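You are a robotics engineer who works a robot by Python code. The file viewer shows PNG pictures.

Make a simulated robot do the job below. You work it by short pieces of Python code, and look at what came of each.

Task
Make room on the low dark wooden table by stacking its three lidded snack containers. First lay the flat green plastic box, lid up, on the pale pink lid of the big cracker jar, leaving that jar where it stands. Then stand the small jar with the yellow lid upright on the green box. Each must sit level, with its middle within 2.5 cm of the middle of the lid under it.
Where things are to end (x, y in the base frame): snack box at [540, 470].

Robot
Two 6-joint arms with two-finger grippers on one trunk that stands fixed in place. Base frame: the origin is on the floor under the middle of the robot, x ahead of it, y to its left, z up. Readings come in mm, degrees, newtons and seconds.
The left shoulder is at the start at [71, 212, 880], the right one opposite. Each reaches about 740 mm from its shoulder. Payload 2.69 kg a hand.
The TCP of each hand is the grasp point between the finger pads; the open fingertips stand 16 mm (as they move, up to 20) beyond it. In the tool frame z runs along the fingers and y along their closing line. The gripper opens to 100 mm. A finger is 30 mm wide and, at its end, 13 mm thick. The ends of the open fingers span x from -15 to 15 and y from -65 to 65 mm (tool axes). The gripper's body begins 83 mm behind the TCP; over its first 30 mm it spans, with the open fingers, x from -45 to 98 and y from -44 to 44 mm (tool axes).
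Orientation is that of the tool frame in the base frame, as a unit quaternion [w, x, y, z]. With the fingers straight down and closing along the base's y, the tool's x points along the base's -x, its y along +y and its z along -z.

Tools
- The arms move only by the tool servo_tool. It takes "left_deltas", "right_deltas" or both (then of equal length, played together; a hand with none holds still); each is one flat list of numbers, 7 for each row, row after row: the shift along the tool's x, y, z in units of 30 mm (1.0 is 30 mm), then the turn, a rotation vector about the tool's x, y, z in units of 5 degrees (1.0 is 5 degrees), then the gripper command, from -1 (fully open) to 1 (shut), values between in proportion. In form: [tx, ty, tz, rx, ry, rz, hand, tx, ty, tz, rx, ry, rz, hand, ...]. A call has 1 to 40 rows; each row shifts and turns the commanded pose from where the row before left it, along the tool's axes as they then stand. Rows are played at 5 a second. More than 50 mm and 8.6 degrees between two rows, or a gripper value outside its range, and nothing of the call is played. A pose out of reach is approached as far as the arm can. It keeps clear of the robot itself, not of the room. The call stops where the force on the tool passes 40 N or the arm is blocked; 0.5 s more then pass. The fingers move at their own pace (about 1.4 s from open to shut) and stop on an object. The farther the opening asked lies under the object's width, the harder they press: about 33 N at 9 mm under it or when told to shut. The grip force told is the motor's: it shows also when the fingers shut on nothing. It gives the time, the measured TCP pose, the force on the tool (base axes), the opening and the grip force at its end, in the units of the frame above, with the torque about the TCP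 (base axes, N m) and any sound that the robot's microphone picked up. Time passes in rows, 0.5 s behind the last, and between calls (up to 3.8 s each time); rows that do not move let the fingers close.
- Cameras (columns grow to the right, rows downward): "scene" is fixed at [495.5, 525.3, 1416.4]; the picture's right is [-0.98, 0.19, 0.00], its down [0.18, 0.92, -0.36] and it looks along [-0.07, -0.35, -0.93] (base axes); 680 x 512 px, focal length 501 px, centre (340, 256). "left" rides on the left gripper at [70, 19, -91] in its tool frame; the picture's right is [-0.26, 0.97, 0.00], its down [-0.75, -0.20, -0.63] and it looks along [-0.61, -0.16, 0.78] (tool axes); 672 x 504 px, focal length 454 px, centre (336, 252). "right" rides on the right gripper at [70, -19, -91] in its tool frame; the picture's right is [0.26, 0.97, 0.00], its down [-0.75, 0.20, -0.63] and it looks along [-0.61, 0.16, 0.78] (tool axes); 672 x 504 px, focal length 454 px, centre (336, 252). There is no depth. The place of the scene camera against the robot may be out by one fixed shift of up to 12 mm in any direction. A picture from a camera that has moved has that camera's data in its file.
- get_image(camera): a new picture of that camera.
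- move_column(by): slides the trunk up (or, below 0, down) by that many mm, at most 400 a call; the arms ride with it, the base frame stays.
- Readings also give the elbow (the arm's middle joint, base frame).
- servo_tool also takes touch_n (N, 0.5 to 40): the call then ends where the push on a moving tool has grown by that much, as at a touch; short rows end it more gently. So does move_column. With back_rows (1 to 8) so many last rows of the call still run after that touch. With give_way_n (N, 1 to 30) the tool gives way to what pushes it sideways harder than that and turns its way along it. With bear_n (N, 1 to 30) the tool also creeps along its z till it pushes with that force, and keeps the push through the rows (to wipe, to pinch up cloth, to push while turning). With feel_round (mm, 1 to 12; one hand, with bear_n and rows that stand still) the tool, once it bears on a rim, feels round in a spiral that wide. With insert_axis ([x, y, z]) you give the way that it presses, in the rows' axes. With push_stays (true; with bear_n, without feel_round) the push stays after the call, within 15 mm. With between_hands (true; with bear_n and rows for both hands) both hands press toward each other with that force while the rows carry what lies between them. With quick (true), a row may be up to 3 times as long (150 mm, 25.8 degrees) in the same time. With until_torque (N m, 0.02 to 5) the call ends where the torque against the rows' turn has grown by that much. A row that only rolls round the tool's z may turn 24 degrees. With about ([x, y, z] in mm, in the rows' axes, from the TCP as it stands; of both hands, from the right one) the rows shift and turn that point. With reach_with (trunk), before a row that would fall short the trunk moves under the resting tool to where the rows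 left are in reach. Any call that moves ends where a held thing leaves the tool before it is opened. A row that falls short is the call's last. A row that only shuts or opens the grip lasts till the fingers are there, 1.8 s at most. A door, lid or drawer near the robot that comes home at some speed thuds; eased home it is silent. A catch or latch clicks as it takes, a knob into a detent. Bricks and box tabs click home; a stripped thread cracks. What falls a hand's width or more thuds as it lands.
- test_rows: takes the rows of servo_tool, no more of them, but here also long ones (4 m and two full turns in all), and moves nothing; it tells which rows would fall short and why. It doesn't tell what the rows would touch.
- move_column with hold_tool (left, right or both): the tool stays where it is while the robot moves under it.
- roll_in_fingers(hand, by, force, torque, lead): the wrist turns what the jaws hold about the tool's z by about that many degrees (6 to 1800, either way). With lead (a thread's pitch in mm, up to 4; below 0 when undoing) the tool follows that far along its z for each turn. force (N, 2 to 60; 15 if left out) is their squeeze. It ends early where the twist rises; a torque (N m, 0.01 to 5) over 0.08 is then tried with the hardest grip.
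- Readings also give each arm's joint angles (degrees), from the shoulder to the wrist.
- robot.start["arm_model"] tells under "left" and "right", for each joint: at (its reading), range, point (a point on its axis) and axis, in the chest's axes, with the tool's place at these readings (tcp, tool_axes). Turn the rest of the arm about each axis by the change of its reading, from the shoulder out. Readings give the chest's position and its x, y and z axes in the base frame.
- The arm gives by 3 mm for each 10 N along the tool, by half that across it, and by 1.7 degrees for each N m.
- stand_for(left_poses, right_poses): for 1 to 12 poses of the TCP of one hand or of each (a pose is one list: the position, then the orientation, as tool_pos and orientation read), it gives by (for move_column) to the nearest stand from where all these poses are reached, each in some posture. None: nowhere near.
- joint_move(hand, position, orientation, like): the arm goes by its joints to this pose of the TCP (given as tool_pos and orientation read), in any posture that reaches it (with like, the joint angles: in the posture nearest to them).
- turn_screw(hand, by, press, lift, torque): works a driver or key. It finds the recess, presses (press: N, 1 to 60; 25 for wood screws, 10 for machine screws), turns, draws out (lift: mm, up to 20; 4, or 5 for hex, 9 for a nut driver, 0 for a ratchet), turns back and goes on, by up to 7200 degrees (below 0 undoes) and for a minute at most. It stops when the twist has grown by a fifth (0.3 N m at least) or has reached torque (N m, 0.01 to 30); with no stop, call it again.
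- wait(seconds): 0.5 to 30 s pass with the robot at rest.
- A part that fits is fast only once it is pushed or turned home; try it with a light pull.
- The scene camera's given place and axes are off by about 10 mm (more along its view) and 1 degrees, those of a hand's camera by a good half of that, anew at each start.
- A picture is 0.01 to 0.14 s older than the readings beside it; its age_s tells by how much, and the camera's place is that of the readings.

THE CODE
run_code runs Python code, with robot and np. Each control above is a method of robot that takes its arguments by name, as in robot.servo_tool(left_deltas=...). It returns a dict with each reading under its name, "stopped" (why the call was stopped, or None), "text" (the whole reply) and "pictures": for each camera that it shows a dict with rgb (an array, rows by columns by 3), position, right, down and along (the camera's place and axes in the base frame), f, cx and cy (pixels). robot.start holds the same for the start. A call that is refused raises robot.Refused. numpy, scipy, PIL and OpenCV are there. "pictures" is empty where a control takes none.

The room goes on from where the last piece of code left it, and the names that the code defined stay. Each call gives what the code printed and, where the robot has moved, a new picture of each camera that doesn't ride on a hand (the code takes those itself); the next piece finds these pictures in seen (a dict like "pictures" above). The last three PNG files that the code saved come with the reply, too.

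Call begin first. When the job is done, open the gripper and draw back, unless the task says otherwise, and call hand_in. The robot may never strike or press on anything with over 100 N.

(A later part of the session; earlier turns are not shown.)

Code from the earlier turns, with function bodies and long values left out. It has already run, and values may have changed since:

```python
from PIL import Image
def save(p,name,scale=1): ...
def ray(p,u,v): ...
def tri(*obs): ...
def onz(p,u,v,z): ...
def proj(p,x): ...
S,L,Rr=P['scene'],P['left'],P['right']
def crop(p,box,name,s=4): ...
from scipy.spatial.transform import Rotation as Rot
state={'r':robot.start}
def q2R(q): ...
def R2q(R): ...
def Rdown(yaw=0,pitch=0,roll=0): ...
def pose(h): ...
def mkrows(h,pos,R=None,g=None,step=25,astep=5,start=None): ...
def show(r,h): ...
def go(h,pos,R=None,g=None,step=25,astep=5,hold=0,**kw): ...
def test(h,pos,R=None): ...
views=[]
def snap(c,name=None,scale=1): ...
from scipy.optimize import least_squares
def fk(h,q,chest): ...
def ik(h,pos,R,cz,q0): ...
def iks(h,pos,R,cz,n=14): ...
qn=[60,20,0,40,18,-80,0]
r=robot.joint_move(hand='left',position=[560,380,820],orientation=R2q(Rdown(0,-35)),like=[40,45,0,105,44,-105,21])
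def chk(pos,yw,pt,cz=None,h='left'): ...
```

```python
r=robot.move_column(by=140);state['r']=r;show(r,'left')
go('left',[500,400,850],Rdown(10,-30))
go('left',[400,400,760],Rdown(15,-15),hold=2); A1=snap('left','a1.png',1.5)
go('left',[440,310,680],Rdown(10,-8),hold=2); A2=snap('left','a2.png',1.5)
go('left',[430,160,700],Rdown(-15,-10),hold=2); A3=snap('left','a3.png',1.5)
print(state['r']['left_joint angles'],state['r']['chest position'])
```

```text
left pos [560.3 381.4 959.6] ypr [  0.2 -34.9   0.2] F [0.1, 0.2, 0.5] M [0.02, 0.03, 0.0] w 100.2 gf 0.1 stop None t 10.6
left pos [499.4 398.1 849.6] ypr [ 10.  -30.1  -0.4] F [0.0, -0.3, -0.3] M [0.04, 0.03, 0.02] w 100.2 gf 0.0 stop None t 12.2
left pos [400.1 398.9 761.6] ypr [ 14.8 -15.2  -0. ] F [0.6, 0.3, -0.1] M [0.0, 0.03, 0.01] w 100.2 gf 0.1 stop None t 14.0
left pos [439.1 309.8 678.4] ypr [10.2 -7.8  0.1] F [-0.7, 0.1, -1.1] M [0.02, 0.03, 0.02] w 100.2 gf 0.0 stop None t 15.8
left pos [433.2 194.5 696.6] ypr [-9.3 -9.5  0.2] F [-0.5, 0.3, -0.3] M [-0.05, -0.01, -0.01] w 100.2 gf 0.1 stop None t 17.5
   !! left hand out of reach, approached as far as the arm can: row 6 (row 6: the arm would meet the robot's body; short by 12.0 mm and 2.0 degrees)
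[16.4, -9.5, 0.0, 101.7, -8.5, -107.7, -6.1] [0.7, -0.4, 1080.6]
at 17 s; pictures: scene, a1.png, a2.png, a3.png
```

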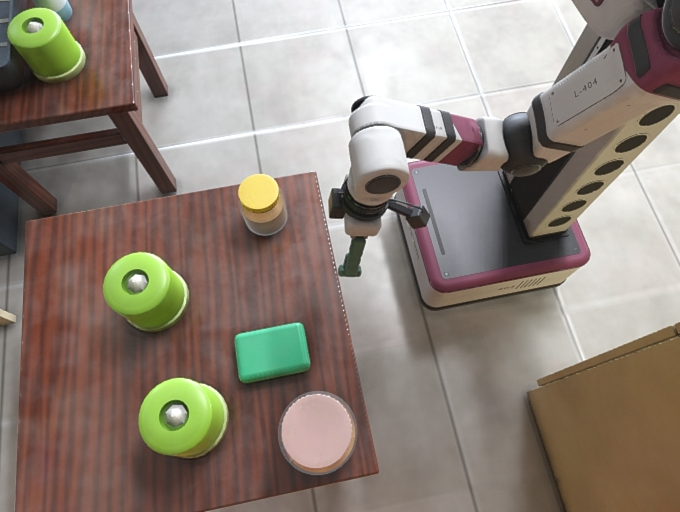

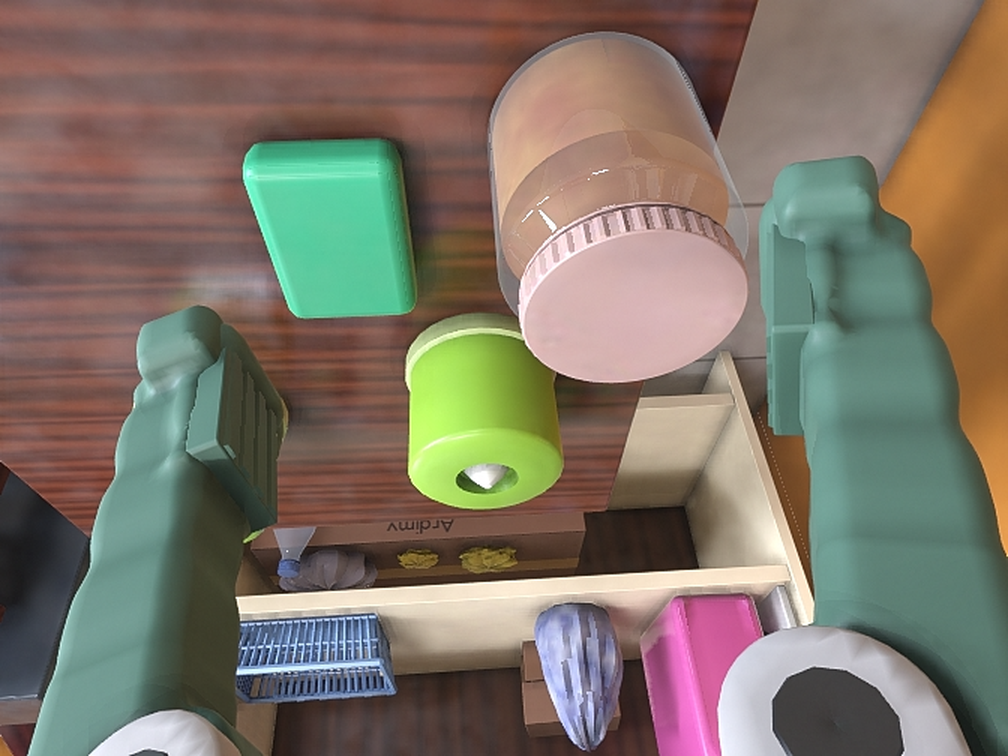

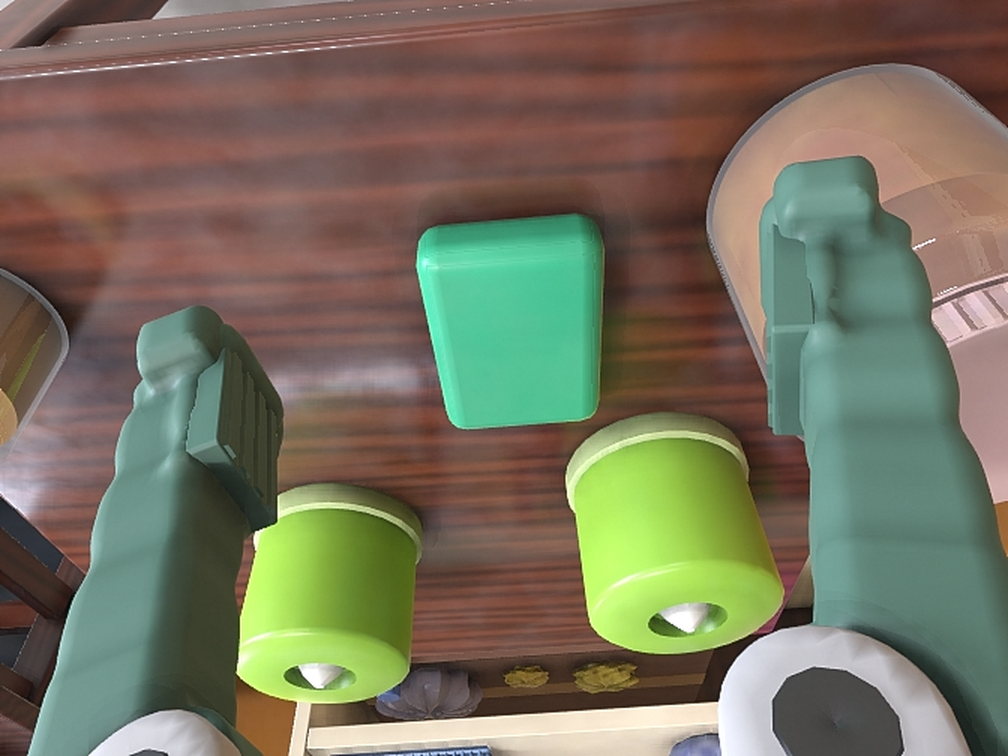

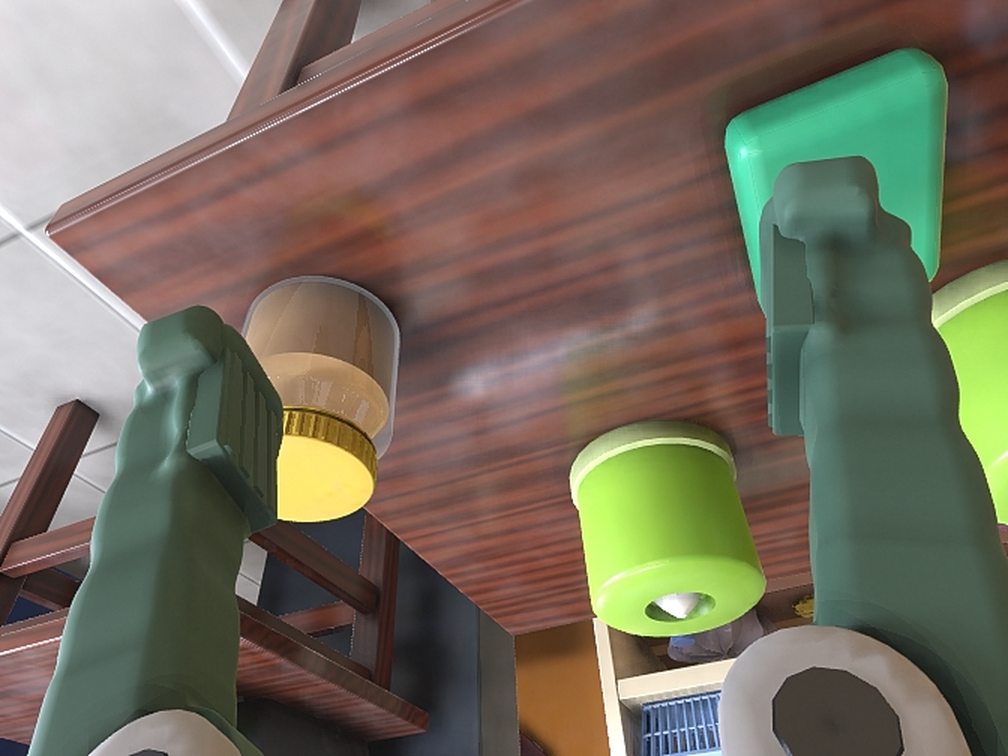

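```python
go('left',[460,200,720],Rdown(-25,-10),hold=2); A4=snap('left','a4.png',1.5)
go('left',[470,300,800],Rdown(0,-10))
go('left',[470,440,800],Rdown(10,-5),hold=2); A5=snap('left','a5.png',1.5)
go('left',[530,330,760],Rdown(5,0),hold=2); A6=snap('left','a6.png',1.5)
print(state['r']['left_joint angles'],state['r']['chest position'])
```

```text
left pos [459.2 200.2 719. ] ypr [-25.2  -9.9  -0.1] F [0.0, -0.7, 0.1] M [0.05, 0.03, 0.0] w 100.2 gf 0.1 stop None t 18.7
left pos [463.6 226.6 736.4] ypr [-19.  -10.2  -0. ] F [-0.3, 0.6, 0.0] M [-0.01, -0.02, 0.03] w 100.2 gf 0.0 stop None t 19.6
   !! left hand out of reach, approached as far as the arm can: row 2 (row 2: joint 5 at its end (1 is at the shoulder); short by 12.0 mm and 2.0 degrees)
left pos [464.1 238.4 736.4] ypr [-17.4 -10.1  -0.2] F [0.8, 0.6, -0.4] M [-0.01, 0.01, -0.02] w 100.2 gf 0.0 stop None t 20.1
   !! left hand out of reach, approached as far as the arm can: row 1 (row 1: joint 5 at its end (1 is at the shoulder); short by 12.0 mm and 2.0 degrees)
left pos [530.5 329.3 760.8] ypr [ 4.9 -0.1  0.2] F [-0.6, 0.6, 0.3] M [0.01, 0.0, -0.03] w 100.2 gf 0.1 stop None t 21.7
[42.2, 20.7, 0.0, 69.8, 21.1, -111.3, 10.5] [-0.2, 1.3, 1081.1]
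at 22 s; pictures: scene, a4.png, a5.png, a6.png
```

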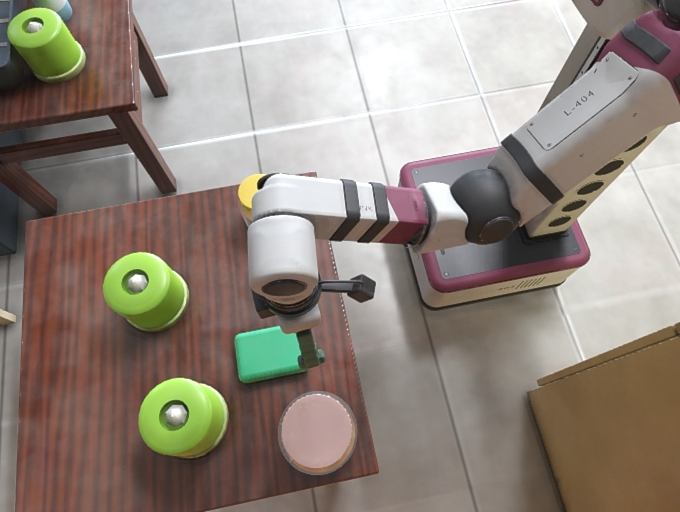

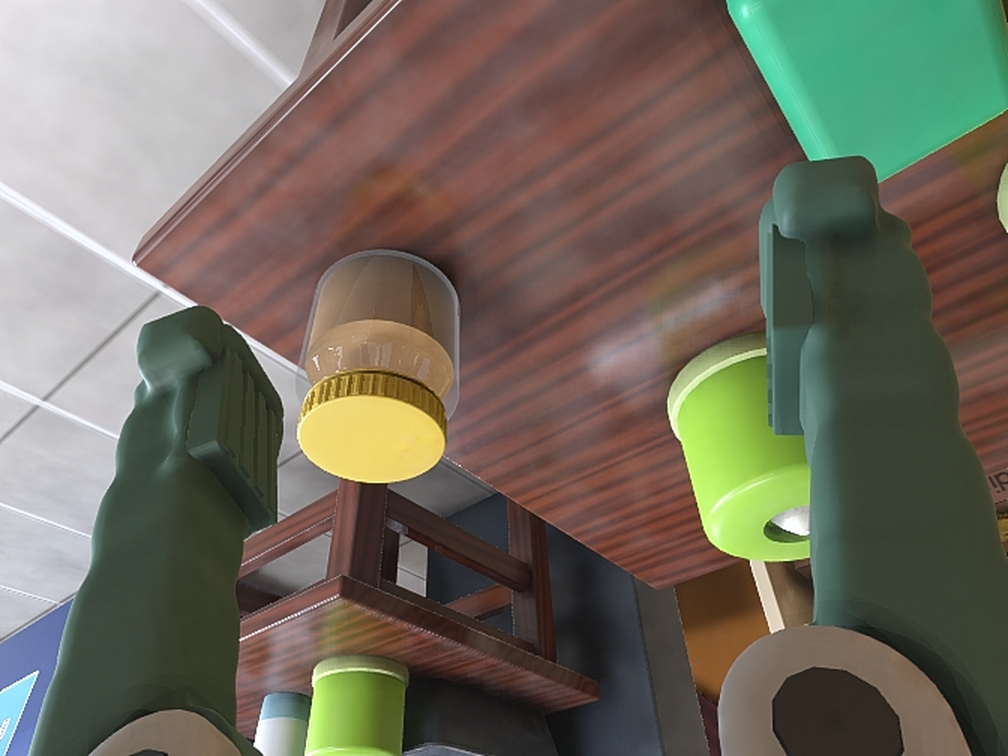

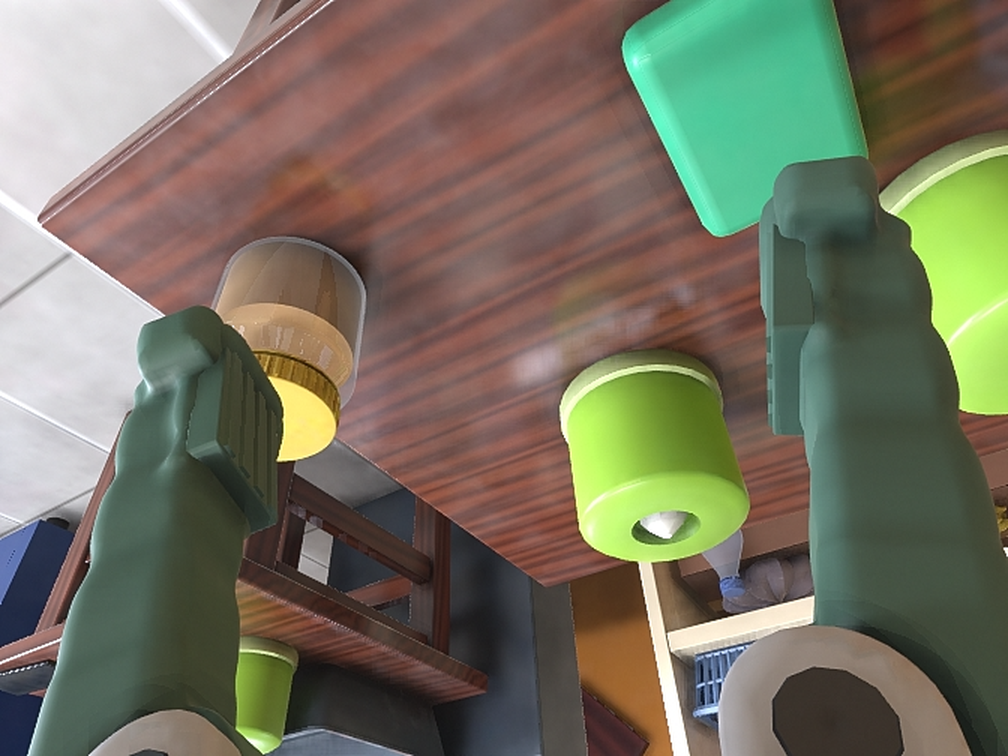

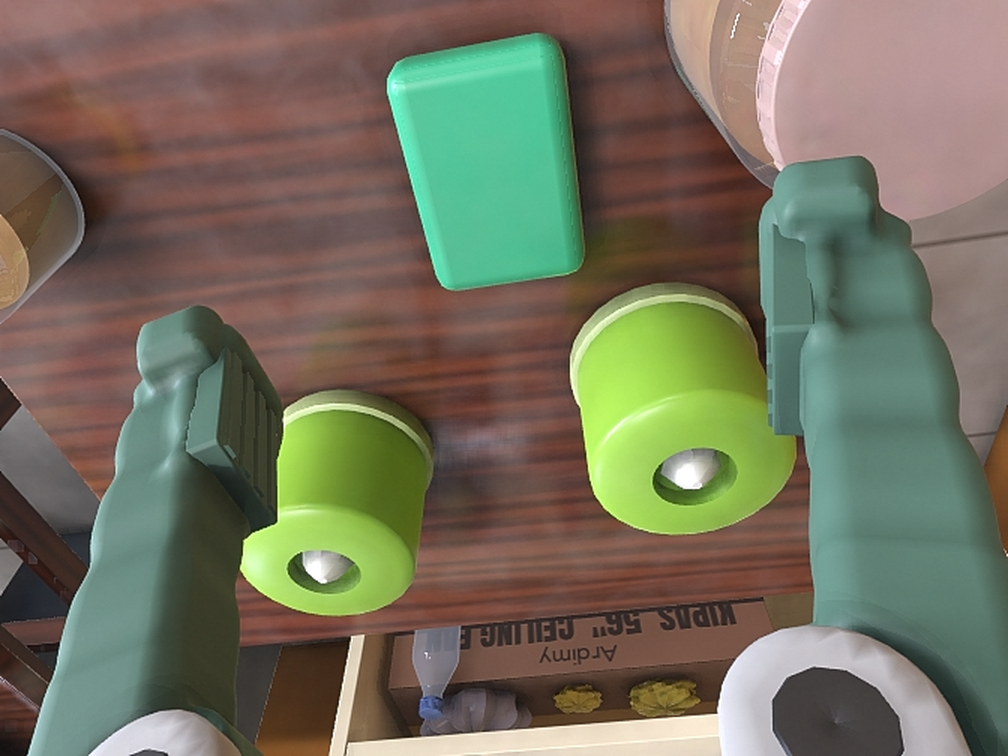

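```python
import cv2
LV=[v for v in views if v['cam']=='left']
print(len(LV))
mask=np.full((504,672),255,np.uint8)
cv2.fillPoly(mask,[np.array([[80,205],[140,195],[195,260],[195,360],[170,370],[165,504],[10,504]]),np.array([[500,100],[590,95],[625,160],[672,380],[672,504],[470,504],[480,420],[535,400],[500,300]])],0)
sift=cv2.SIFT_create(4000,contrastThreshold=0.015)
feats=[sift.detectAndCompute(cv2.cvtColor(v['rgb'],cv2.COLOR_RGB2GRAY),mask) for v in LV]
bf=cv2.BFMatcher()
M=[]
for i in range(len(LV)):
  for j in range(i+1,len(LV)):
    n=0
    for a,b in bf.knnMatch(feats[i][1],feats[j][1],k=2):
        if a.distance<0.72*b.distance:
            u=feats[i][0][a.queryIdx].pt;w=feats[j][0][a.trainIdx].pt
            x,res=tri((LV[i],*u),(LV[j],*w))
            d=(x-LV[i]['position'])@LV[i]['along']
            if 150<d<3000 and res[0]/d<0.015: M.append((i,j,*u,*w));n+=1
    print((i,j,n),end=' ')
M=np.array(M);print(len(M))
def camR(p): 
    U,_,Vt=np.linalg.svd(np.array([p['right'],p['down'],p['along']]).T);return U@Vt
def corr(p,x,dv=None):
    Rc=camR(p);t=np.array(p['position'],float)
    R2=Rc@Rot.from_rotvec(np.radians(x[:3])).as_matrix();t2=t+Rc@x[3:6]
    if dv is not None:
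        R2=Rot.from_rotvec(np.radians(dv[:3])).as_matrix()@R2;t2=t2+dv[3:]
    q=dict(p);q.update(position=t2,right=R2[:,0],down=R2[:,1],along=R2[:,2]);return q
def epi(cams,M):
    Rs=np.array([camR(c) for c in cams]);ts=np.array([c['position'] for c in cams])
    i=M[:,0].astype(int);j=M[:,1].astype(int)
    d1=np.einsum('nab,nb->na',Rs[i],np.c_[(M[:,2]+.5-336)/454,(M[:,3]+.5-252)/454,np.ones(len(M))])
    d2=np.einsum('nab,nb->na',Rs[j],np.c_[(M[:,4]+.5-336)/454,(M[:,5]+.5-252)/454,np.ones(len(M))])
    b=ts[j]-ts[i];n1=np.cross(b,d1);n2=np.cross(b,d2)
    e=(n1*d2).sum(1)
    return 454*e/np.sqrt((n1**2).sum(1)+(n2**2).sum(1))
def res(x):
    cams=[corr(v,x[:6],x[6+6*k:12+6*k]) for k,v in enumerate(LV)]
    dv=x[6:].reshape(-1,6)
    return np.r_[epi(cams,M)/0.5,x[:3]/0.6,x[3:6]/5,(dv[:,:3]/0.1).ravel(),(dv[:,3:]/0.6).ravel()]
x0=np.zeros(6+6*len(LV))
print('before',np.median(np.abs(epi(LV,M))))
s=least_squares(res,x0,loss='soft_l1')
print(s.x[:6].round(2),np.median(np.abs(res(s.x)[:len(M)]))*.5)
print(np.sqrt(np.diag(np.linalg.inv(s.jac.T@s.jac)))[:6].round(2))
print(s.x[6:].reshape(-1,6).round(2))
```

```text
9
(0, 1, 97) (0, 2, 3) (0, 3, 21) (0, 4, 27) (0, 5, 31) (0, 6, 11) (0, 7, 28) (0, 8, 4) (1, 2, 29) (1, 3, 21) (1, 4, 20) (1, 5, 35) (1, 6, 12) (1, 7, 34) (1, 8, 29) (2, 3, 43) (2, 4, 6) (2, 5, 6) (2, 6, 5) (2, 7, 6) (2, 8, 70) (3, 4, 15) (3, 5, 7) (3, 6, 4) (3, 7, 4) (3, 8, 11) (4, 5, 9) (4, 6, 3) (4, 7, 6) (4, 8, 15) (5, 6, 53) (5, 7, 53) (5, 8, 5) (6, 7, 110) (6, 8, 2) (7, 8, 13) 848
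before 0.8026713324174106
[-0.03 -0.13 -0.3   0.82  1.87 -9.32] 0.2949687186821759
[0.15 0.16 0.18 1.59 2.24 2.1 ]
[[ 0.1   0.18  0.04 -0.09 -0.43  0.85]
 [ 0.17  0.02  0.02 -0.27 -0.29 -0.04]
 [-0.18 -0.01 -0.07 -0.65  0.11 -0.58]
 [-0.1   0.02 -0.01  0.33  0.72  0.8 ]
 [ 0.   -0.06 -0.03  0.59 -0.07  0.3 ]
 [ 0.02  0.02 -0.03  0.41  0.22 -0.32]
 [ 0.02 -0.06 -0.02  0.18  0.47  1.44]
 [-0.04 -0.2   0.05  0.06 -1.85 -1.28]
 [-0.04  0.02 -0.01 -0.98  0.11 -0.97]]
at 22 s; pictures: none, as the robot has not moved
```

```python
HE=s.x[:6].copy()
C=[corr(v,HE,s.x[6+6*k:12+6*k]) for k,v in enumerate(LV)]
# indices: 0 start,1 raised,2 l.png,3..8 = A1..A6
c0,c1,a1,a2,a3,a4,a5,a6=C[0],C[1],*C[3:9]
k=1/1.5
print('near right corner',tri((a3,47*k,233*k),(a4,134*k,262*k),(a5,40*k,220*k)))
print('far right corner',tri((a3,514*k,634*k),(a4,657*k,589*k),(a5,545*k,586*k),(C[2],115,189),(c0,279,470)))
print('knob1',tri((a2,319*k,676*k),(a3,678*k,604*k),(a5,663*k,524*k),(a6,325*k,567*k),(C[2],147,138)))
print('knob2',tri((a1,487*k,475*k),(a2,687*k,616*k),(a6,690*k,468*k),(C[2],369,37)))
def hsv(p): return cv2.cvtColor(p['rgb'],cv2.COLOR_RGB2HSV)
def boxcont(p):
    h=hsv(p);m=((h[...,0]>68)&(h[...,0]<88)&(h[...,1]>105)&(h[...,2]>110)).astype(np.uint8)
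    m=cv2.morphologyEx(m,cv2.MORPH_CLOSE,np.ones((3,3)))
    cs,_=cv2.findContours(m,cv2.RETR_EXTERNAL,cv2.CHAIN_APPROX_NONE);return max(cs,key=cv2.contourArea)[:,0,:].astype(float)
def projN(p,X):
    d=np.array(X,float)-p['position'];z=d@p['along']
    return np.c_[p['cx']+p['f']*(d@p['right'])/z,p['cy']+p['f']*(d@p['down'])/z]
ang=np.linspace(0,2*np.pi,48,endpoint=False);DIRS=np.c_[np.cos(ang),np.sin(ang)]
def boxpts(x):
    cx,cy,yaw,L_,W_,z0,z1,rc,rt=x;pts=[]
    for sx in(-1,1):
      for sy in(-1,1):
        for a in np.linspace(0,np.pi/2,6):
          for b in np.linspace(0,np.pi/2,4):
            rr=rc-rt+rt*np.cos(b)
            px=sx*(L_/2-rc+rr*np.cos(a));py=sy*(W_/2-rc+rr*np.sin(a))
            pts.append([px,py,z1-rt+rt*np.sin(b)]);pts.append([px,py,z0+rt-rt*np.sin(b)])
    return Rot.from_euler('z',yaw,degrees=True).apply(pts)+[cx,cy,0]
bv=[c0,c1,a1,a2,a6];bc=[boxcont(v)+.5 for v in bv]
def rb(x):
    X=boxpts(x);return np.concatenate([(projN(v,X)@DIRS.T).max(0)-((c@DIRS.T).max(0)+.4) for v,c in zip(bv,bc)])
sb=least_squares(rb,[594,320,0,125,82,460,490,10,6],loss='soft_l1');print(sb.x.round(1),np.abs(sb.fun).reshape(len(bv),-1).mean(1).round(2))
def over(p,Xs,name,sc=1.5):
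    im=cv2.resize(p['rgb'],None,fx=sc,fy=sc,interpolation=cv2.INTER_CUBIC)
    for X in Xs:
        for u in projN(p,X)*sc: cv2.circle(im,(int(u[0]),int(u[1])),1,(255,0,0),-1)
    Image.fromarray(im).save(name)
over(a2,[boxpts(sb.x)],'o1.png')
crop(a1,(320,10,520,270),'o2.png',4)
crop(a4,(180,150,330,340),'o3.png',5)
```

```text
near right corner (array([452.3, -63.7, 479.6]), [0.8, 0.6, 1.4])
far right corner (array([1057.2,  -64.4,  487.1]), [1.5, 0.4, 0.6, 0.7, 0.7])
knob1 (array([800.5, 163. , 596.1]), [2.3, 1.0, 1.0, 1.2, 1.8])
knob2 (array([744. , 397.1, 598.3]), [2.0, 0.7, 2.0, 1.3])
[599.1 309.4   0.1 126.7  85.9 482.3 518.6  11.1  12.2] [0.29 0.31 0.59 0.41 0.29]
at 22 s; pictures: o1.png, o2.png, o3.png
```

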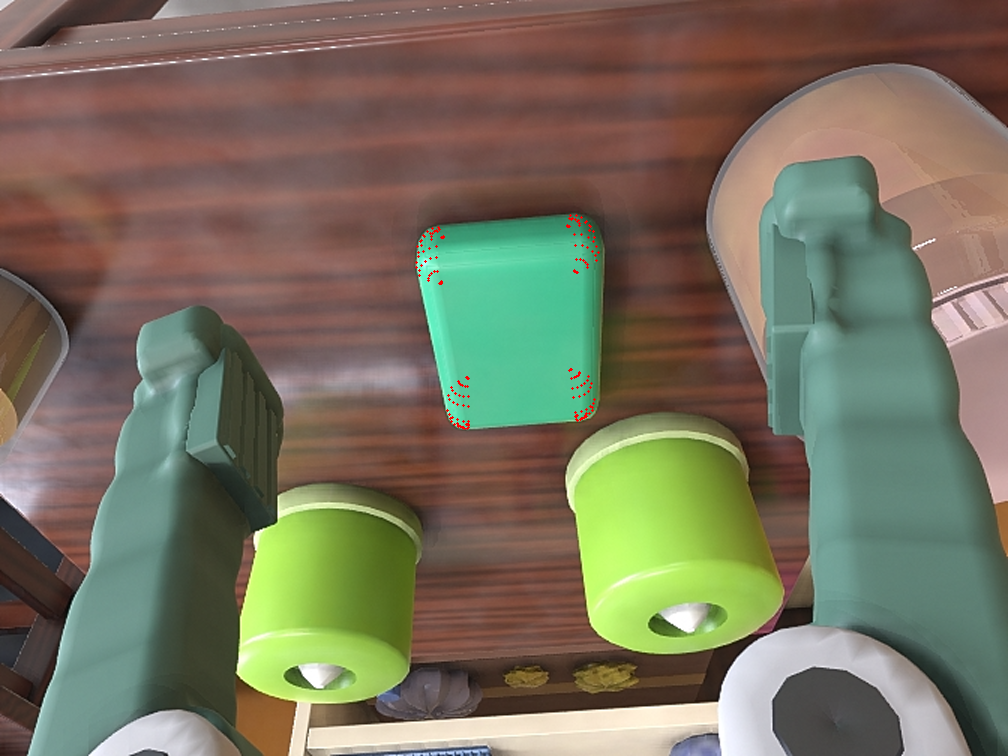

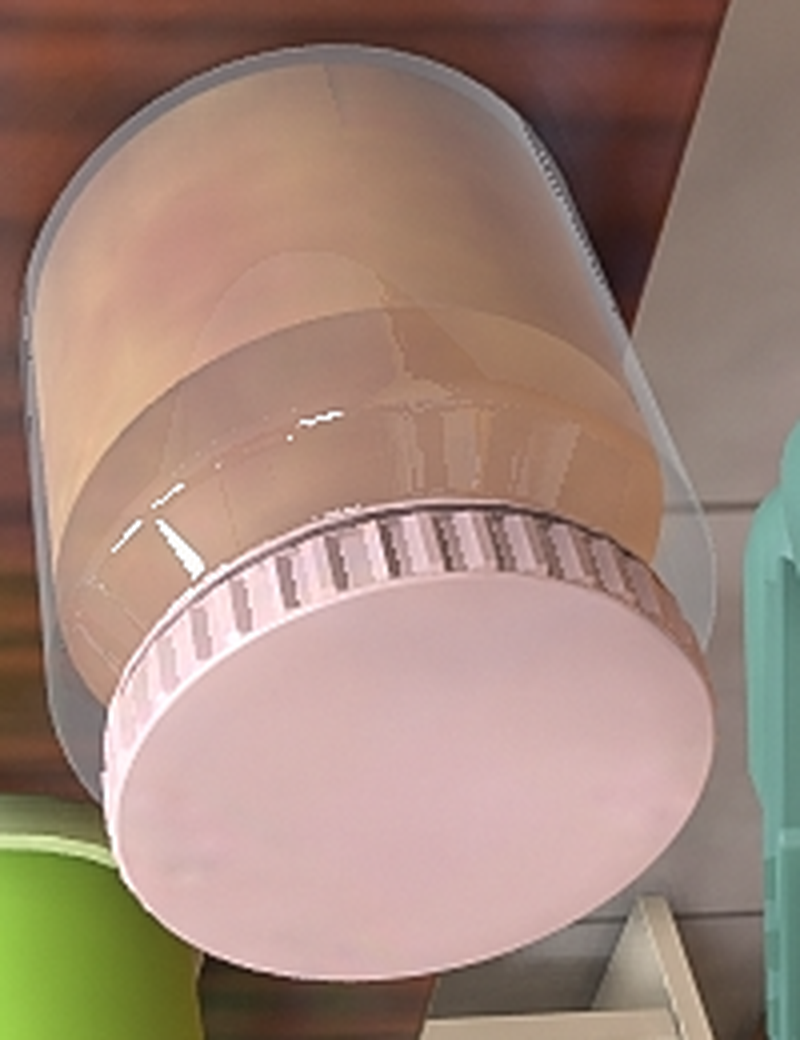

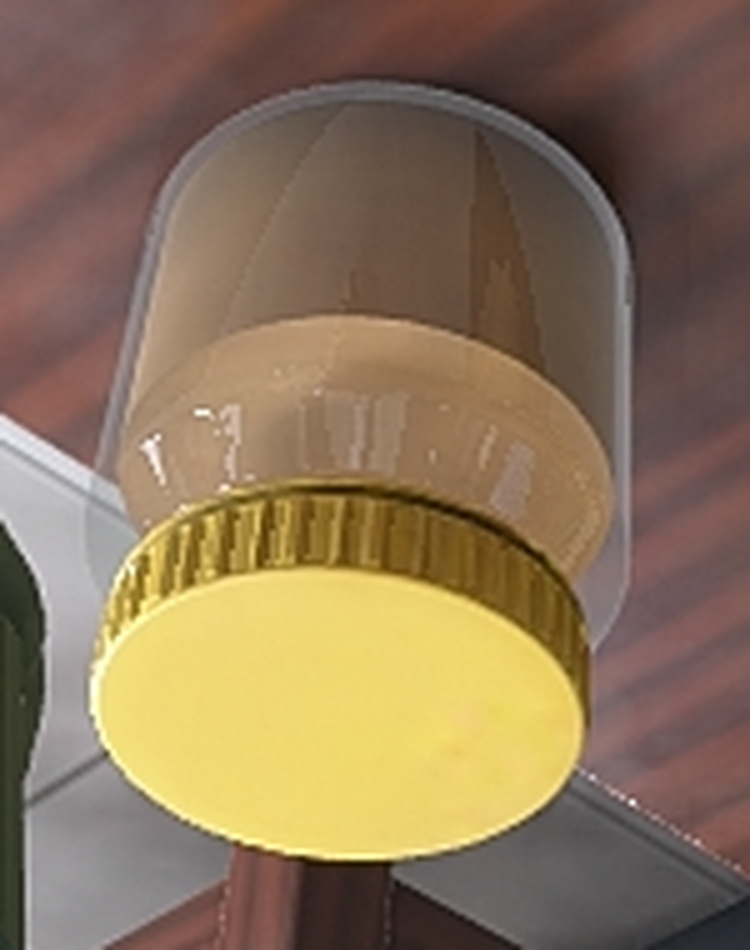

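```python
def onzN(p,uv,z): return np.array([(lambda o,d:o+d*(z-o[2])/d[2])(*ray(p,u,v)) for u,v in uv])
def fitcirc(obs,x0):
    def f(x): return np.concatenate([np.linalg.norm(onzN(p,uv,x[2])[:,:2]-x[:2],axis=1)-x[3] for p,uv in obs])
    s=least_squares(f,x0,loss='soft_l1');return s.x.round(1),np.abs(s.fun).mean().round(2)
pk1=np.array([(118,820),(150,730),(240,640),(350,590),(470,571),(580,585),(670,635),(714,730),(680,830),(600,905),(480,962),(360,980),(240,960),(160,905)])/4+[320,10]
pk6=np.array([(810,2),(785,50),(774,105),(780,150),(915,218),(960,207),(1005,183)])/1.5
pk2=np.array([(945,347),(1005,319)])/1.5
print('pink',fitcirc([(a1,pk1),(a6,pk6),(a2,pk2)],[540,470,650,58]))
y4=np.array([(96,705),(130,635),(220,585),(320,568),(430,580),(530,635),(583,730),(550,800),(460,848),(360,860),(240,838),(140,780)])/5+[180,150]
y3=np.array([(285,436),(320,437),(355,452),(374,482),(360,508),(320,521),(285,520)])/1.5
y5=np.array([(283,378),(315,392),(336,425),(322,450),(290,460)])/1.5
print('yellow',fitcirc([(a4,y4),(a3,y3),(a5,y5)],[567,34,590,33]))
# scene registration
pairs=[((452.3,-63.7,481),(316,172)),((1057.2,-64.4,484),(26,221)),((800.5,163,596),(137,283)),((744,397,598),(176.5,415))]
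sc=boxcont(S)
h=hsv(S);m=((h[...,0]>68)&(h[...,0]<88)&(h[...,1]>105)&(h[...,2]>110)).astype(np.uint8)
spk=np.array([(358,660),(385,560),(450,492),(535,472),(630,500),(695,575),(711,655),(680,760),(610,822),(535,841),(440,812),(375,740)])/5+[210,300]
syl=np.array([(170,255),(205,180),(295,143),(385,180),(413,250),(375,322),(290,354),(200,322)])/6+[210,150]
def fs(x):
    Sc=corr(S,x[:6]);pk=x[6:10];yl=x[10:14]
    r=[(projN(Sc,[X])[0]-u)/1.5 for X,u in pairs]
    r.append(((projN(Sc,boxpts(sb.x))@DIRS.T).max(0)-((sc+.5)@DIRS.T).max(0)-.4)/2)
    for p,uv in [(a1,pk1),(a6,pk6),(a2,pk2),(Sc,spk)]: r.append(np.linalg.norm(onzN(p,uv,pk[2])[:,:2]-pk[:2],axis=1)-pk[3])
    for p,uv in [(a4,y4),(a3,y3),(a5,y5),(Sc,syl)]: r.append(np.linalg.norm(onzN(p,uv,yl[2])[:,:2]-yl[:2],axis=1)-yl[3])
    r.append(x[:3]/1.5);r.append(x[3:6]/15)
    return np.concatenate(r)
ss=least_squares(fs,np.r_[np.zeros(6),540,470,650,58,567,34,590,33],loss='soft_l1');print(ss.x.round(1),np.abs(ss.fun).mean(),ss.fun[:8].round(1))
SE=ss.x[:6];Sc=corr(S,SE);PK=ss.x[6:10];YL=ss.x[10:14]
def circ(c,z,r,n=60): 
    a=np.linspace(0,2*np.pi,n,endpoint=False);return np.c_[c[0]+r*np.cos(a),c[1]+r*np.sin(a),np.full(n,z)]
over(a1,[circ(PK,PK[2],PK[3]),circ(PK,482,66)],'o1.png')
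over(a4,[circ(YL,YL[2],YL[3]),circ(YL,482,40),circ(YL,565,40)],'o2.png')
over(Sc,[circ(YL,YL[2],YL[3]),circ(PK,PK[2],PK[3]),boxpts(sb.x)],'o3.png',2)
```

```text
pink (array([538. , 468.6, 630.4,  52. ]), np.float64(0.65))
yellow (array([568.7,  29.1, 593.9,  37.4]), np.float64(0.78))
[  1.3  -0.2   0.7 -12.1  -3.6   3.7 537.9 468.5 630.6  52.  569.5  28.  593.   37.6] 0.5238763938724296 [-0.9 -0.6  1.3  0.2  0.1 -1.3  2.5 -2. ]
at 22 s; pictures: o1.png, o2.png, o3.png
```

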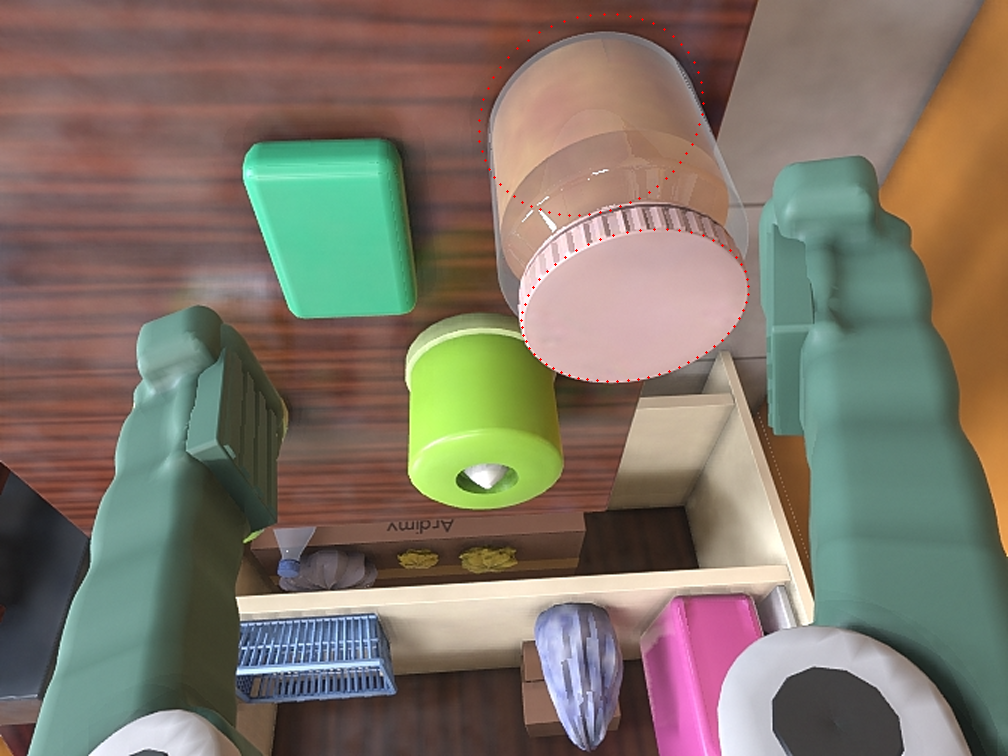

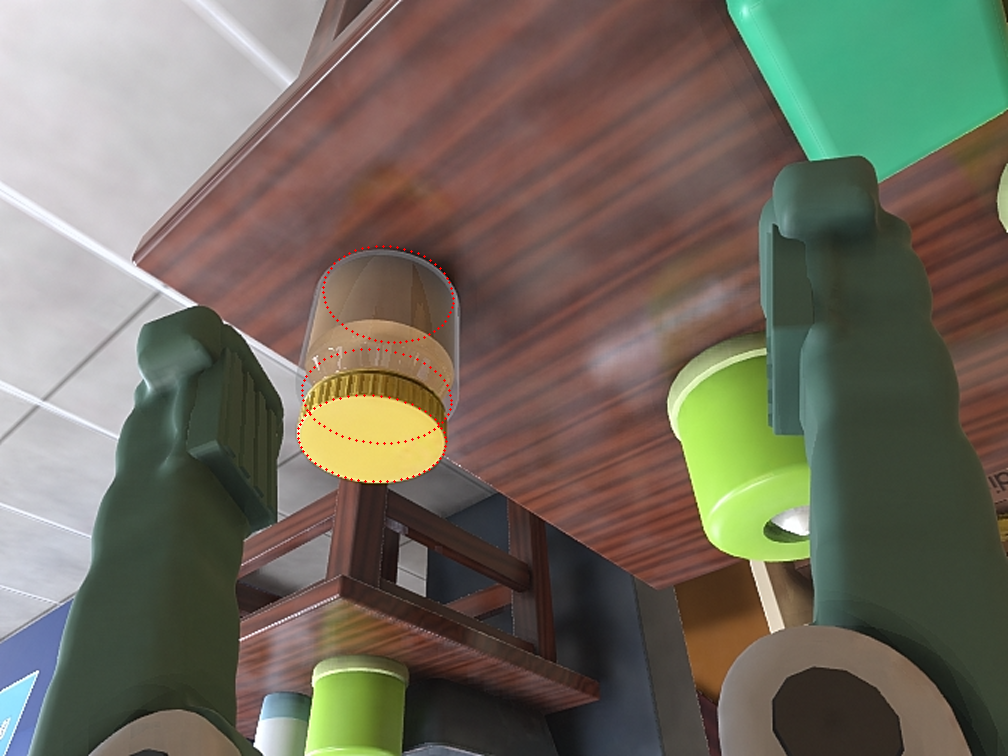

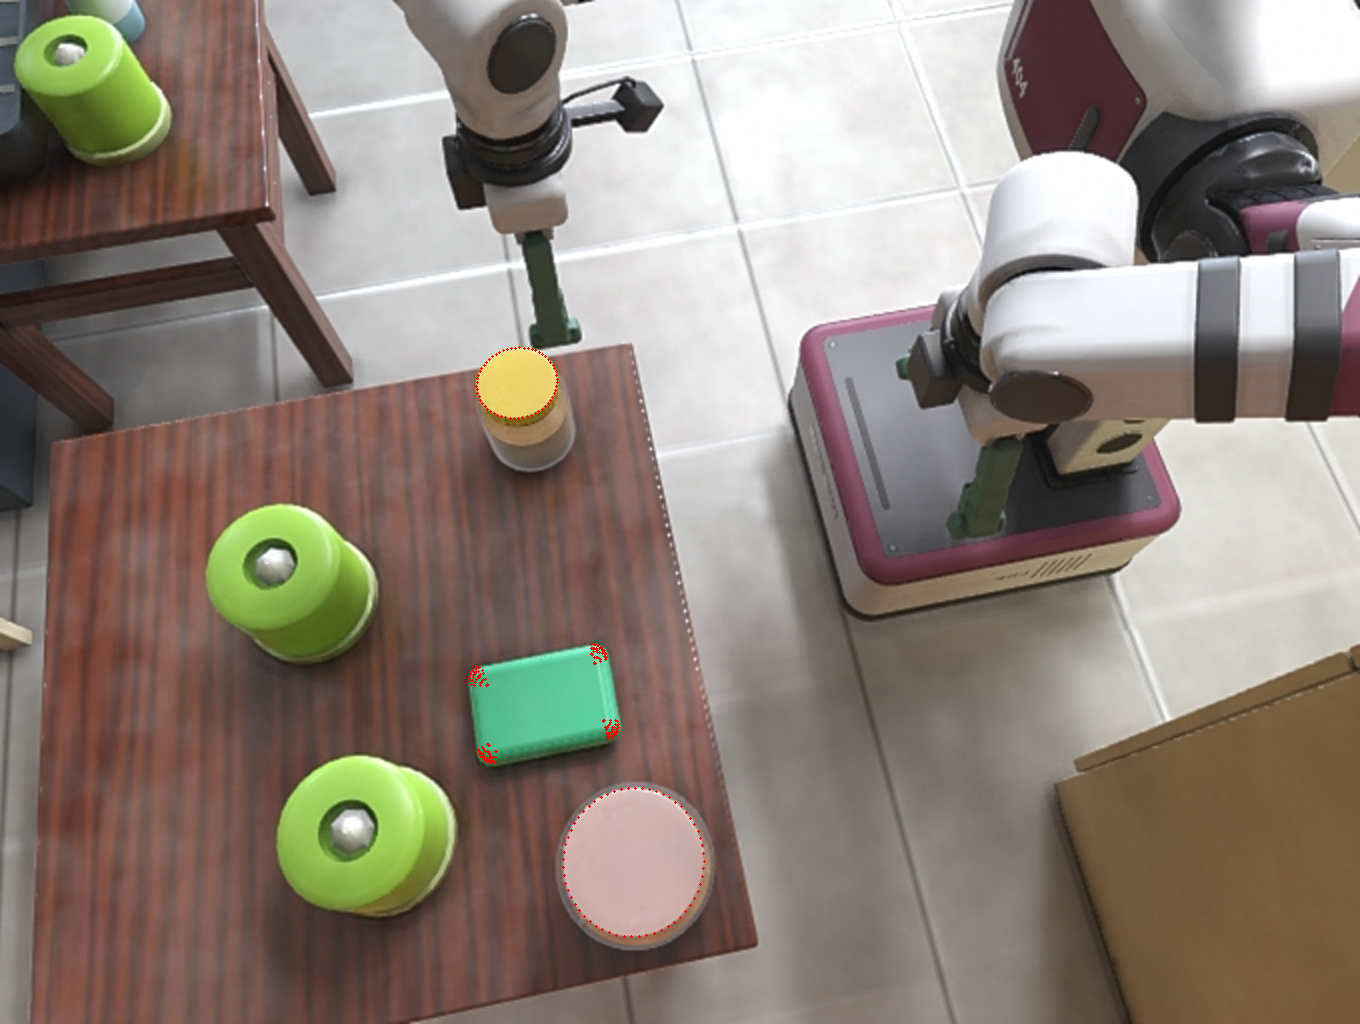

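```python
for cz in [900,930]:
  for a in [((599,309,507),0,-18),((590,309,610),0,-18),((599,309,700),0,-18),((570,390,700),0,-18),((538,468,700),0,-18),((538,468,655),0,-18),((500,468,760),0,-18)]: chk(*a,cz=cz)
_go=go
def go(*a,ok=False,**k):
    r=_go(*a,**k)
    if not ok and (r['stopped'] or 'out of reach' in r['text']): raise RuntimeError(r['text'])
    return r
go('left',[585,309.4,760],Rdown(0,-18))
r=robot.move_column(by=-150);state['r']=r;show(r,'left');print(r['chest position'])
go('left',[585,309.4,570],Rdown(0,-18),step=15,hold=2)
B1=snap('left');b1=corr(B1,HE);over(b1,[boxpts(sb.x)],'o1.png')
```

```text
(599, 309, 507) 0 -18 900 [ 43.  15.   0.  51.  14. -75.   3.] 0.0 38
(590, 309, 610) 0 -18 900 [ 43.  19.   0.  74.  18. -98.   7.] 0.0 17
(599, 309, 700) 0 -18 900 [  52.   23.    0.   77.   22. -110.   10.] 0.0 5
(570, 390, 700) 0 -18 900 [  46.   36.    0.   81.   35. -109.    8.] 0.0 6
(538, 468, 700) 0 -18 900 [  40.   49.    0.   80.   47. -103.    4.] 0.0 12
(538, 468, 655) 0 -18 900 [ 36.  46.   0.  77.  44. -98.   1.] 0.0 17
(500, 468, 760) 0 -18 900 [  37.   60.    0.   93.   61. -109.   14.] 0.0 6
(599, 309, 507) 0 -18 930 [ 45.  14.   0.  40.  14. -66.   1.] 0.0 37
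(590, 309, 610) 0 -18 930 [ 41.  17.   0.  70.  16. -93.   6.] 0.0 22
(599, 309, 700) 0 -18 930 [  49.   21.    0.   76.   21. -106.    9.] 0.0 9
(570, 390, 700) 0 -18 930 [  43.   34.    0.   80.   33. -105.    7.] 0.0 10
(538, 468, 700) 0 -18 930 [  37.   47.    0.   78.   45. -100.    2.] 0.0 15
(538, 468, 655) 0 -18 930 [ 35.  43.   0.  75.  41. -94.  -0.] 0.0 21
(500, 468, 760) 0 -18 930 [  34.   58.    0.   94.   59. -106.   13.] 0.0 9
left pos [584.  310.8 761.4] ypr [  0.4 -17.8  -0.1] F [-0.3, 0.5, -0.6] M [-0.04, -0.01, 0.0] w 100.2 gf 0.1 stop None t 23.0
left pos [585.5 310.4 612.6] ypr [  0.2 -17.9  -0. ] F [0.1, 0.9, -0.2] M [0.0, -0.01, 0.0] w 100.2 gf 0.2 stop None t 25.4
[-0.4, -0.1, 931.0]
left pos [586.  308.9 568.5] ypr [ -0.1 -17.8  -0.1] F [1.1, 0.1, 0.6] M [-0.02, 0.0, 0.0] w 100.2 gf 0.1 stop None t 26.4
at 26 s; pictures: scene, o1.png
```

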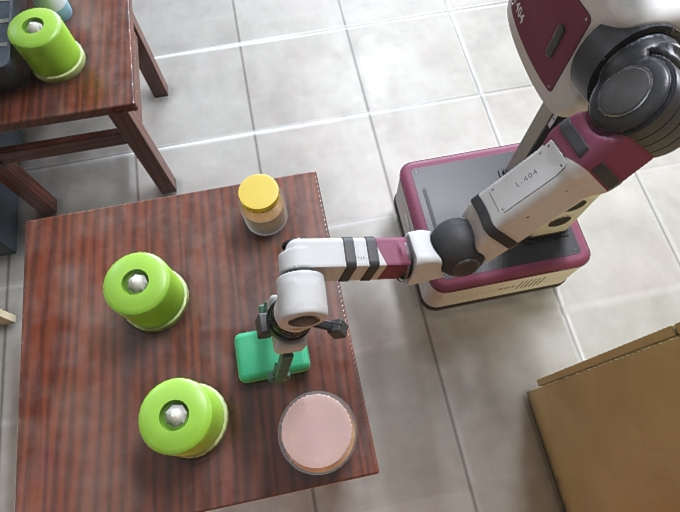

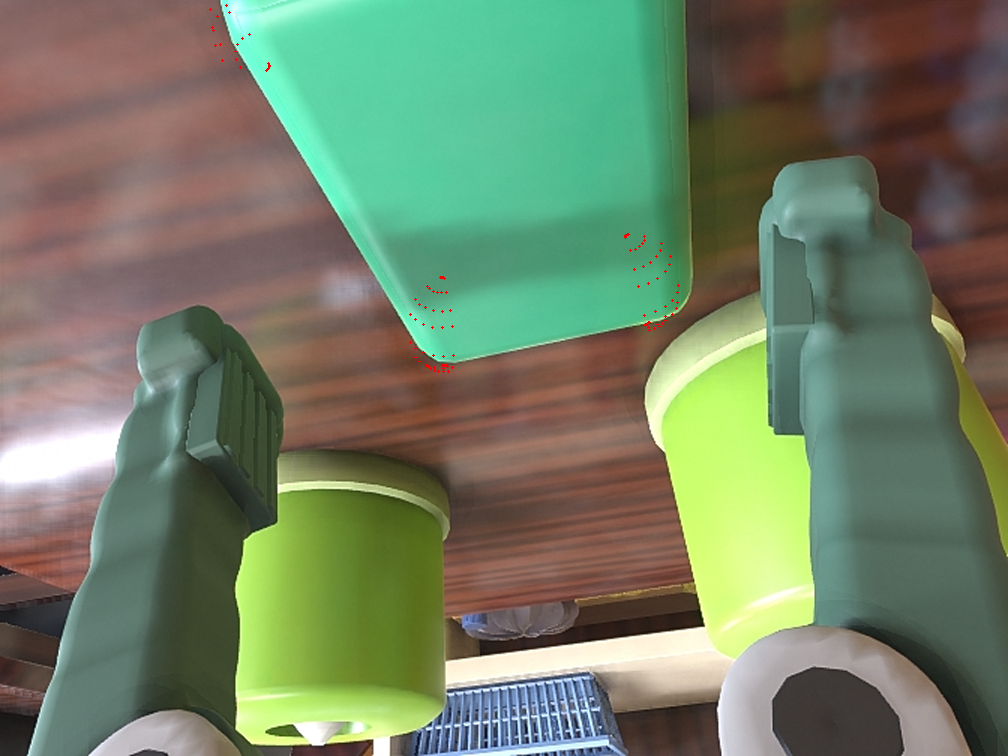

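```python
go('left',[598,310,545],Rdown(0,-18),step=10,hold=2)
B2=snap('left');b2=corr(B2,HE)
p,R=pose('left')
fing=np.array([[sx*15,sy*yy,z] for sx in(-1,0,1) for sy in(-1,1) for yy in(50,) for z in (-16,0,16)])
over(b2,[boxpts(sb.x),R.apply(fing)+p],'o1.png')
def inner(c): return c[(c[:,1]>2)&(c[:,0]>2)&(c[:,0]<669)]
for b in (b1,b2):
    c=inner(boxcont(b)+.5)
    X=onzN(b,c,510)
    for x0 in range(560,660,20):
        mm=(np.abs(X[:,0]-x0)<4)
        if mm.any(): print(x0,X[mm,1].min().round(1),X[mm,1].max().round(1))
    print('far',X[:,0].max())
```

```text
left pos [596.1 311.1 544.5] ypr [ -0.  -18.3   0.1] F [0.0, -0.6, 0.1] M [-0.02, 0.0, 0.02] w 100.2 gf 0.1 stop None t 27.5
560 270.8 353.4
580 270.7 352.8
600 270.6 352.0
620 270.6 350.4
640 270.5 352.0
far 661.0581096745926
560 270.7 353.1
580 270.6 351.7
600 270.5 351.3
620 270.5 349.4
640 270.3 349.9
far 662.7371526734873
at 28 s; pictures: scene, o1.png
```

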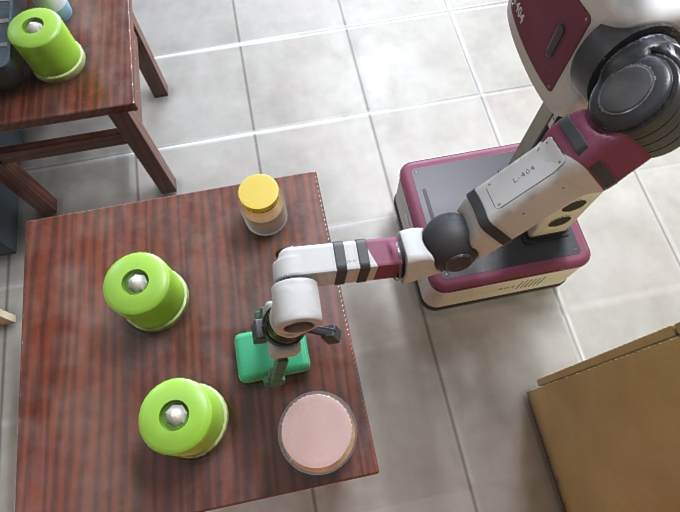

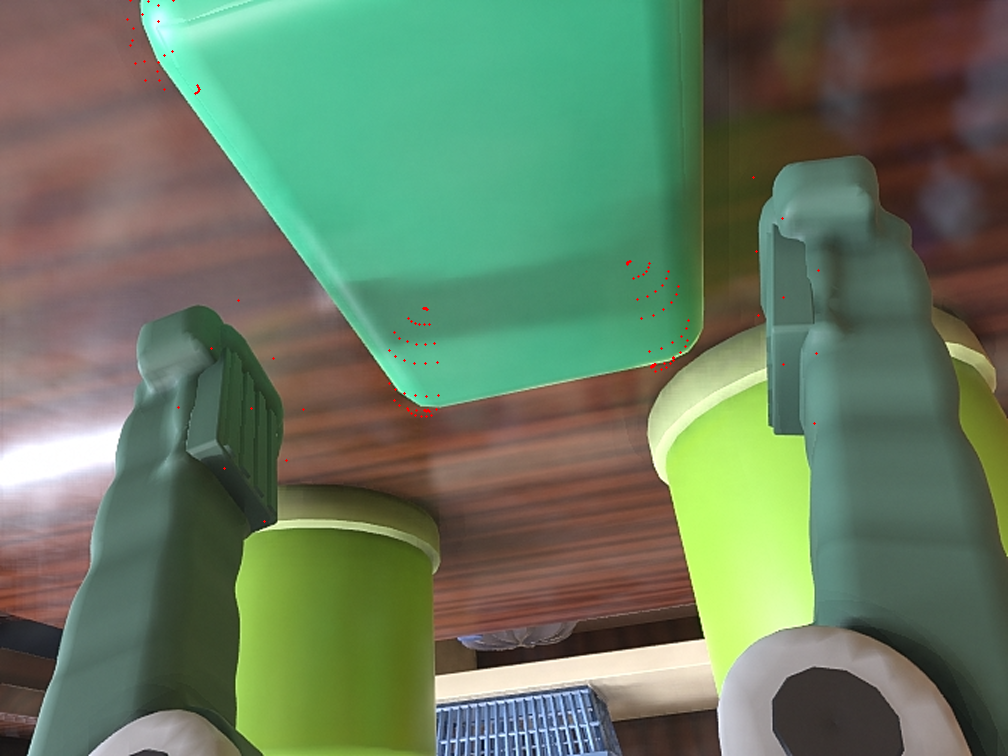

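```python
go('left',[598.5,310.7,508],Rdown(0,-18),step=6,hold=2,touch_n=5,ok=True)
B3=snap('left');b3=corr(B3,HE);p,R=pose('left')
over(b3,[boxpts(sb.x),R.apply(fing)+p],'o1.png')
```

```text
left pos [599.7 308.8 509. ] ypr [ -0.1 -17.7  -0.2] F [0.2, 0.6, 0.1] M [0.03, -0.02, -0.02] w 100.2 gf 0.1 stop None t 29.5
at 30 s; pictures: scene, o1.png
```

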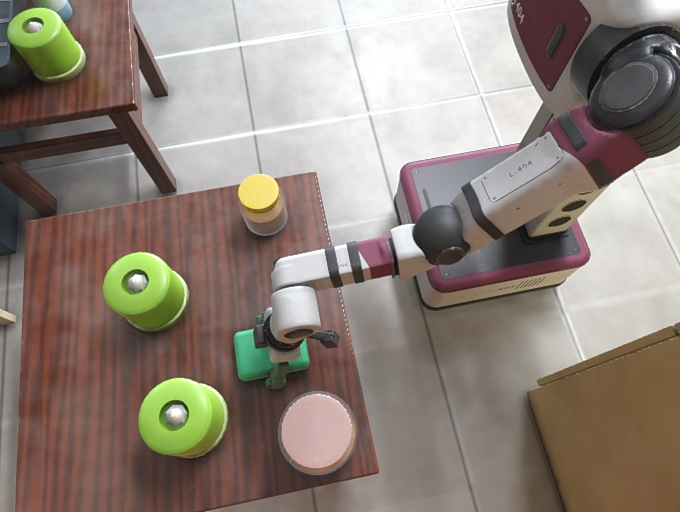

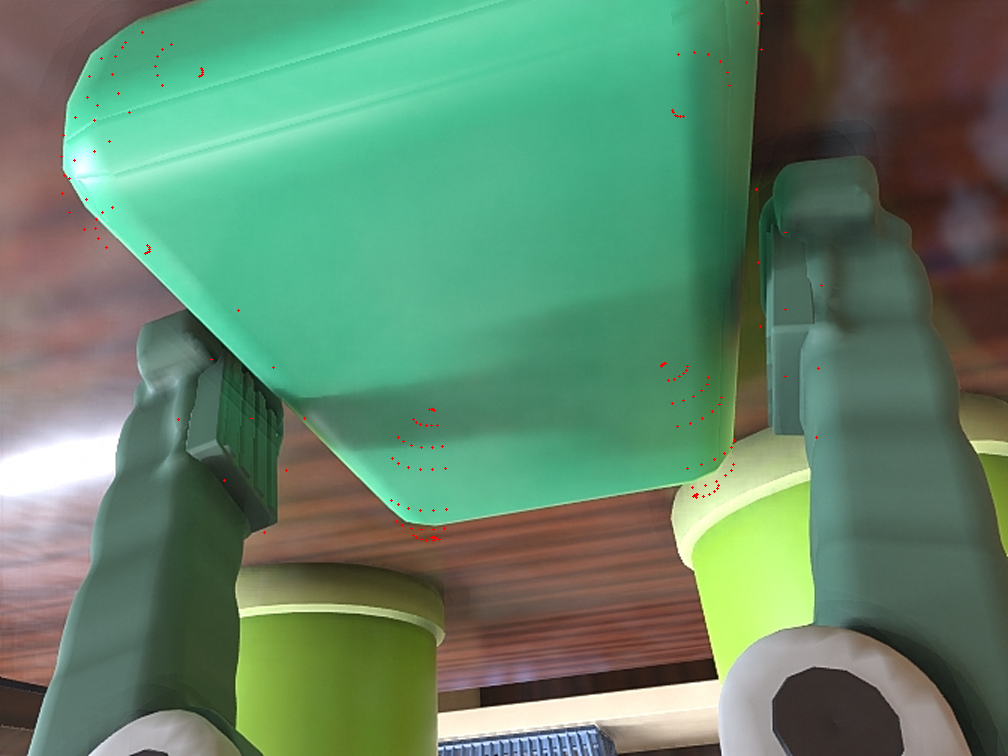

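```python
go('left',[599,310,502],Rdown(0,-18),step=1.5,hold=2,touch_n=3,ok=True)
B4=snap('left');b4=corr(B4,HE);p,R=pose('left')
over(b4,[boxpts(sb.x),R.apply(fing)+p],'o1.png')
```

```text
left pos [599.2 309.7 505.6] ypr [  0.3 -18.1  -0.2] F [-0.3, -0.3, 0.7] M [-0.03, 0.01, -0.02] w 100.4 gf 0.0 stop stopped in row 4 (left hand): the force on the tool changed by as much as was asked; the commanded pose now lies on the row's line, as far along as the tool got t 30.8
at 31 s; pictures: scene, o1.png
```

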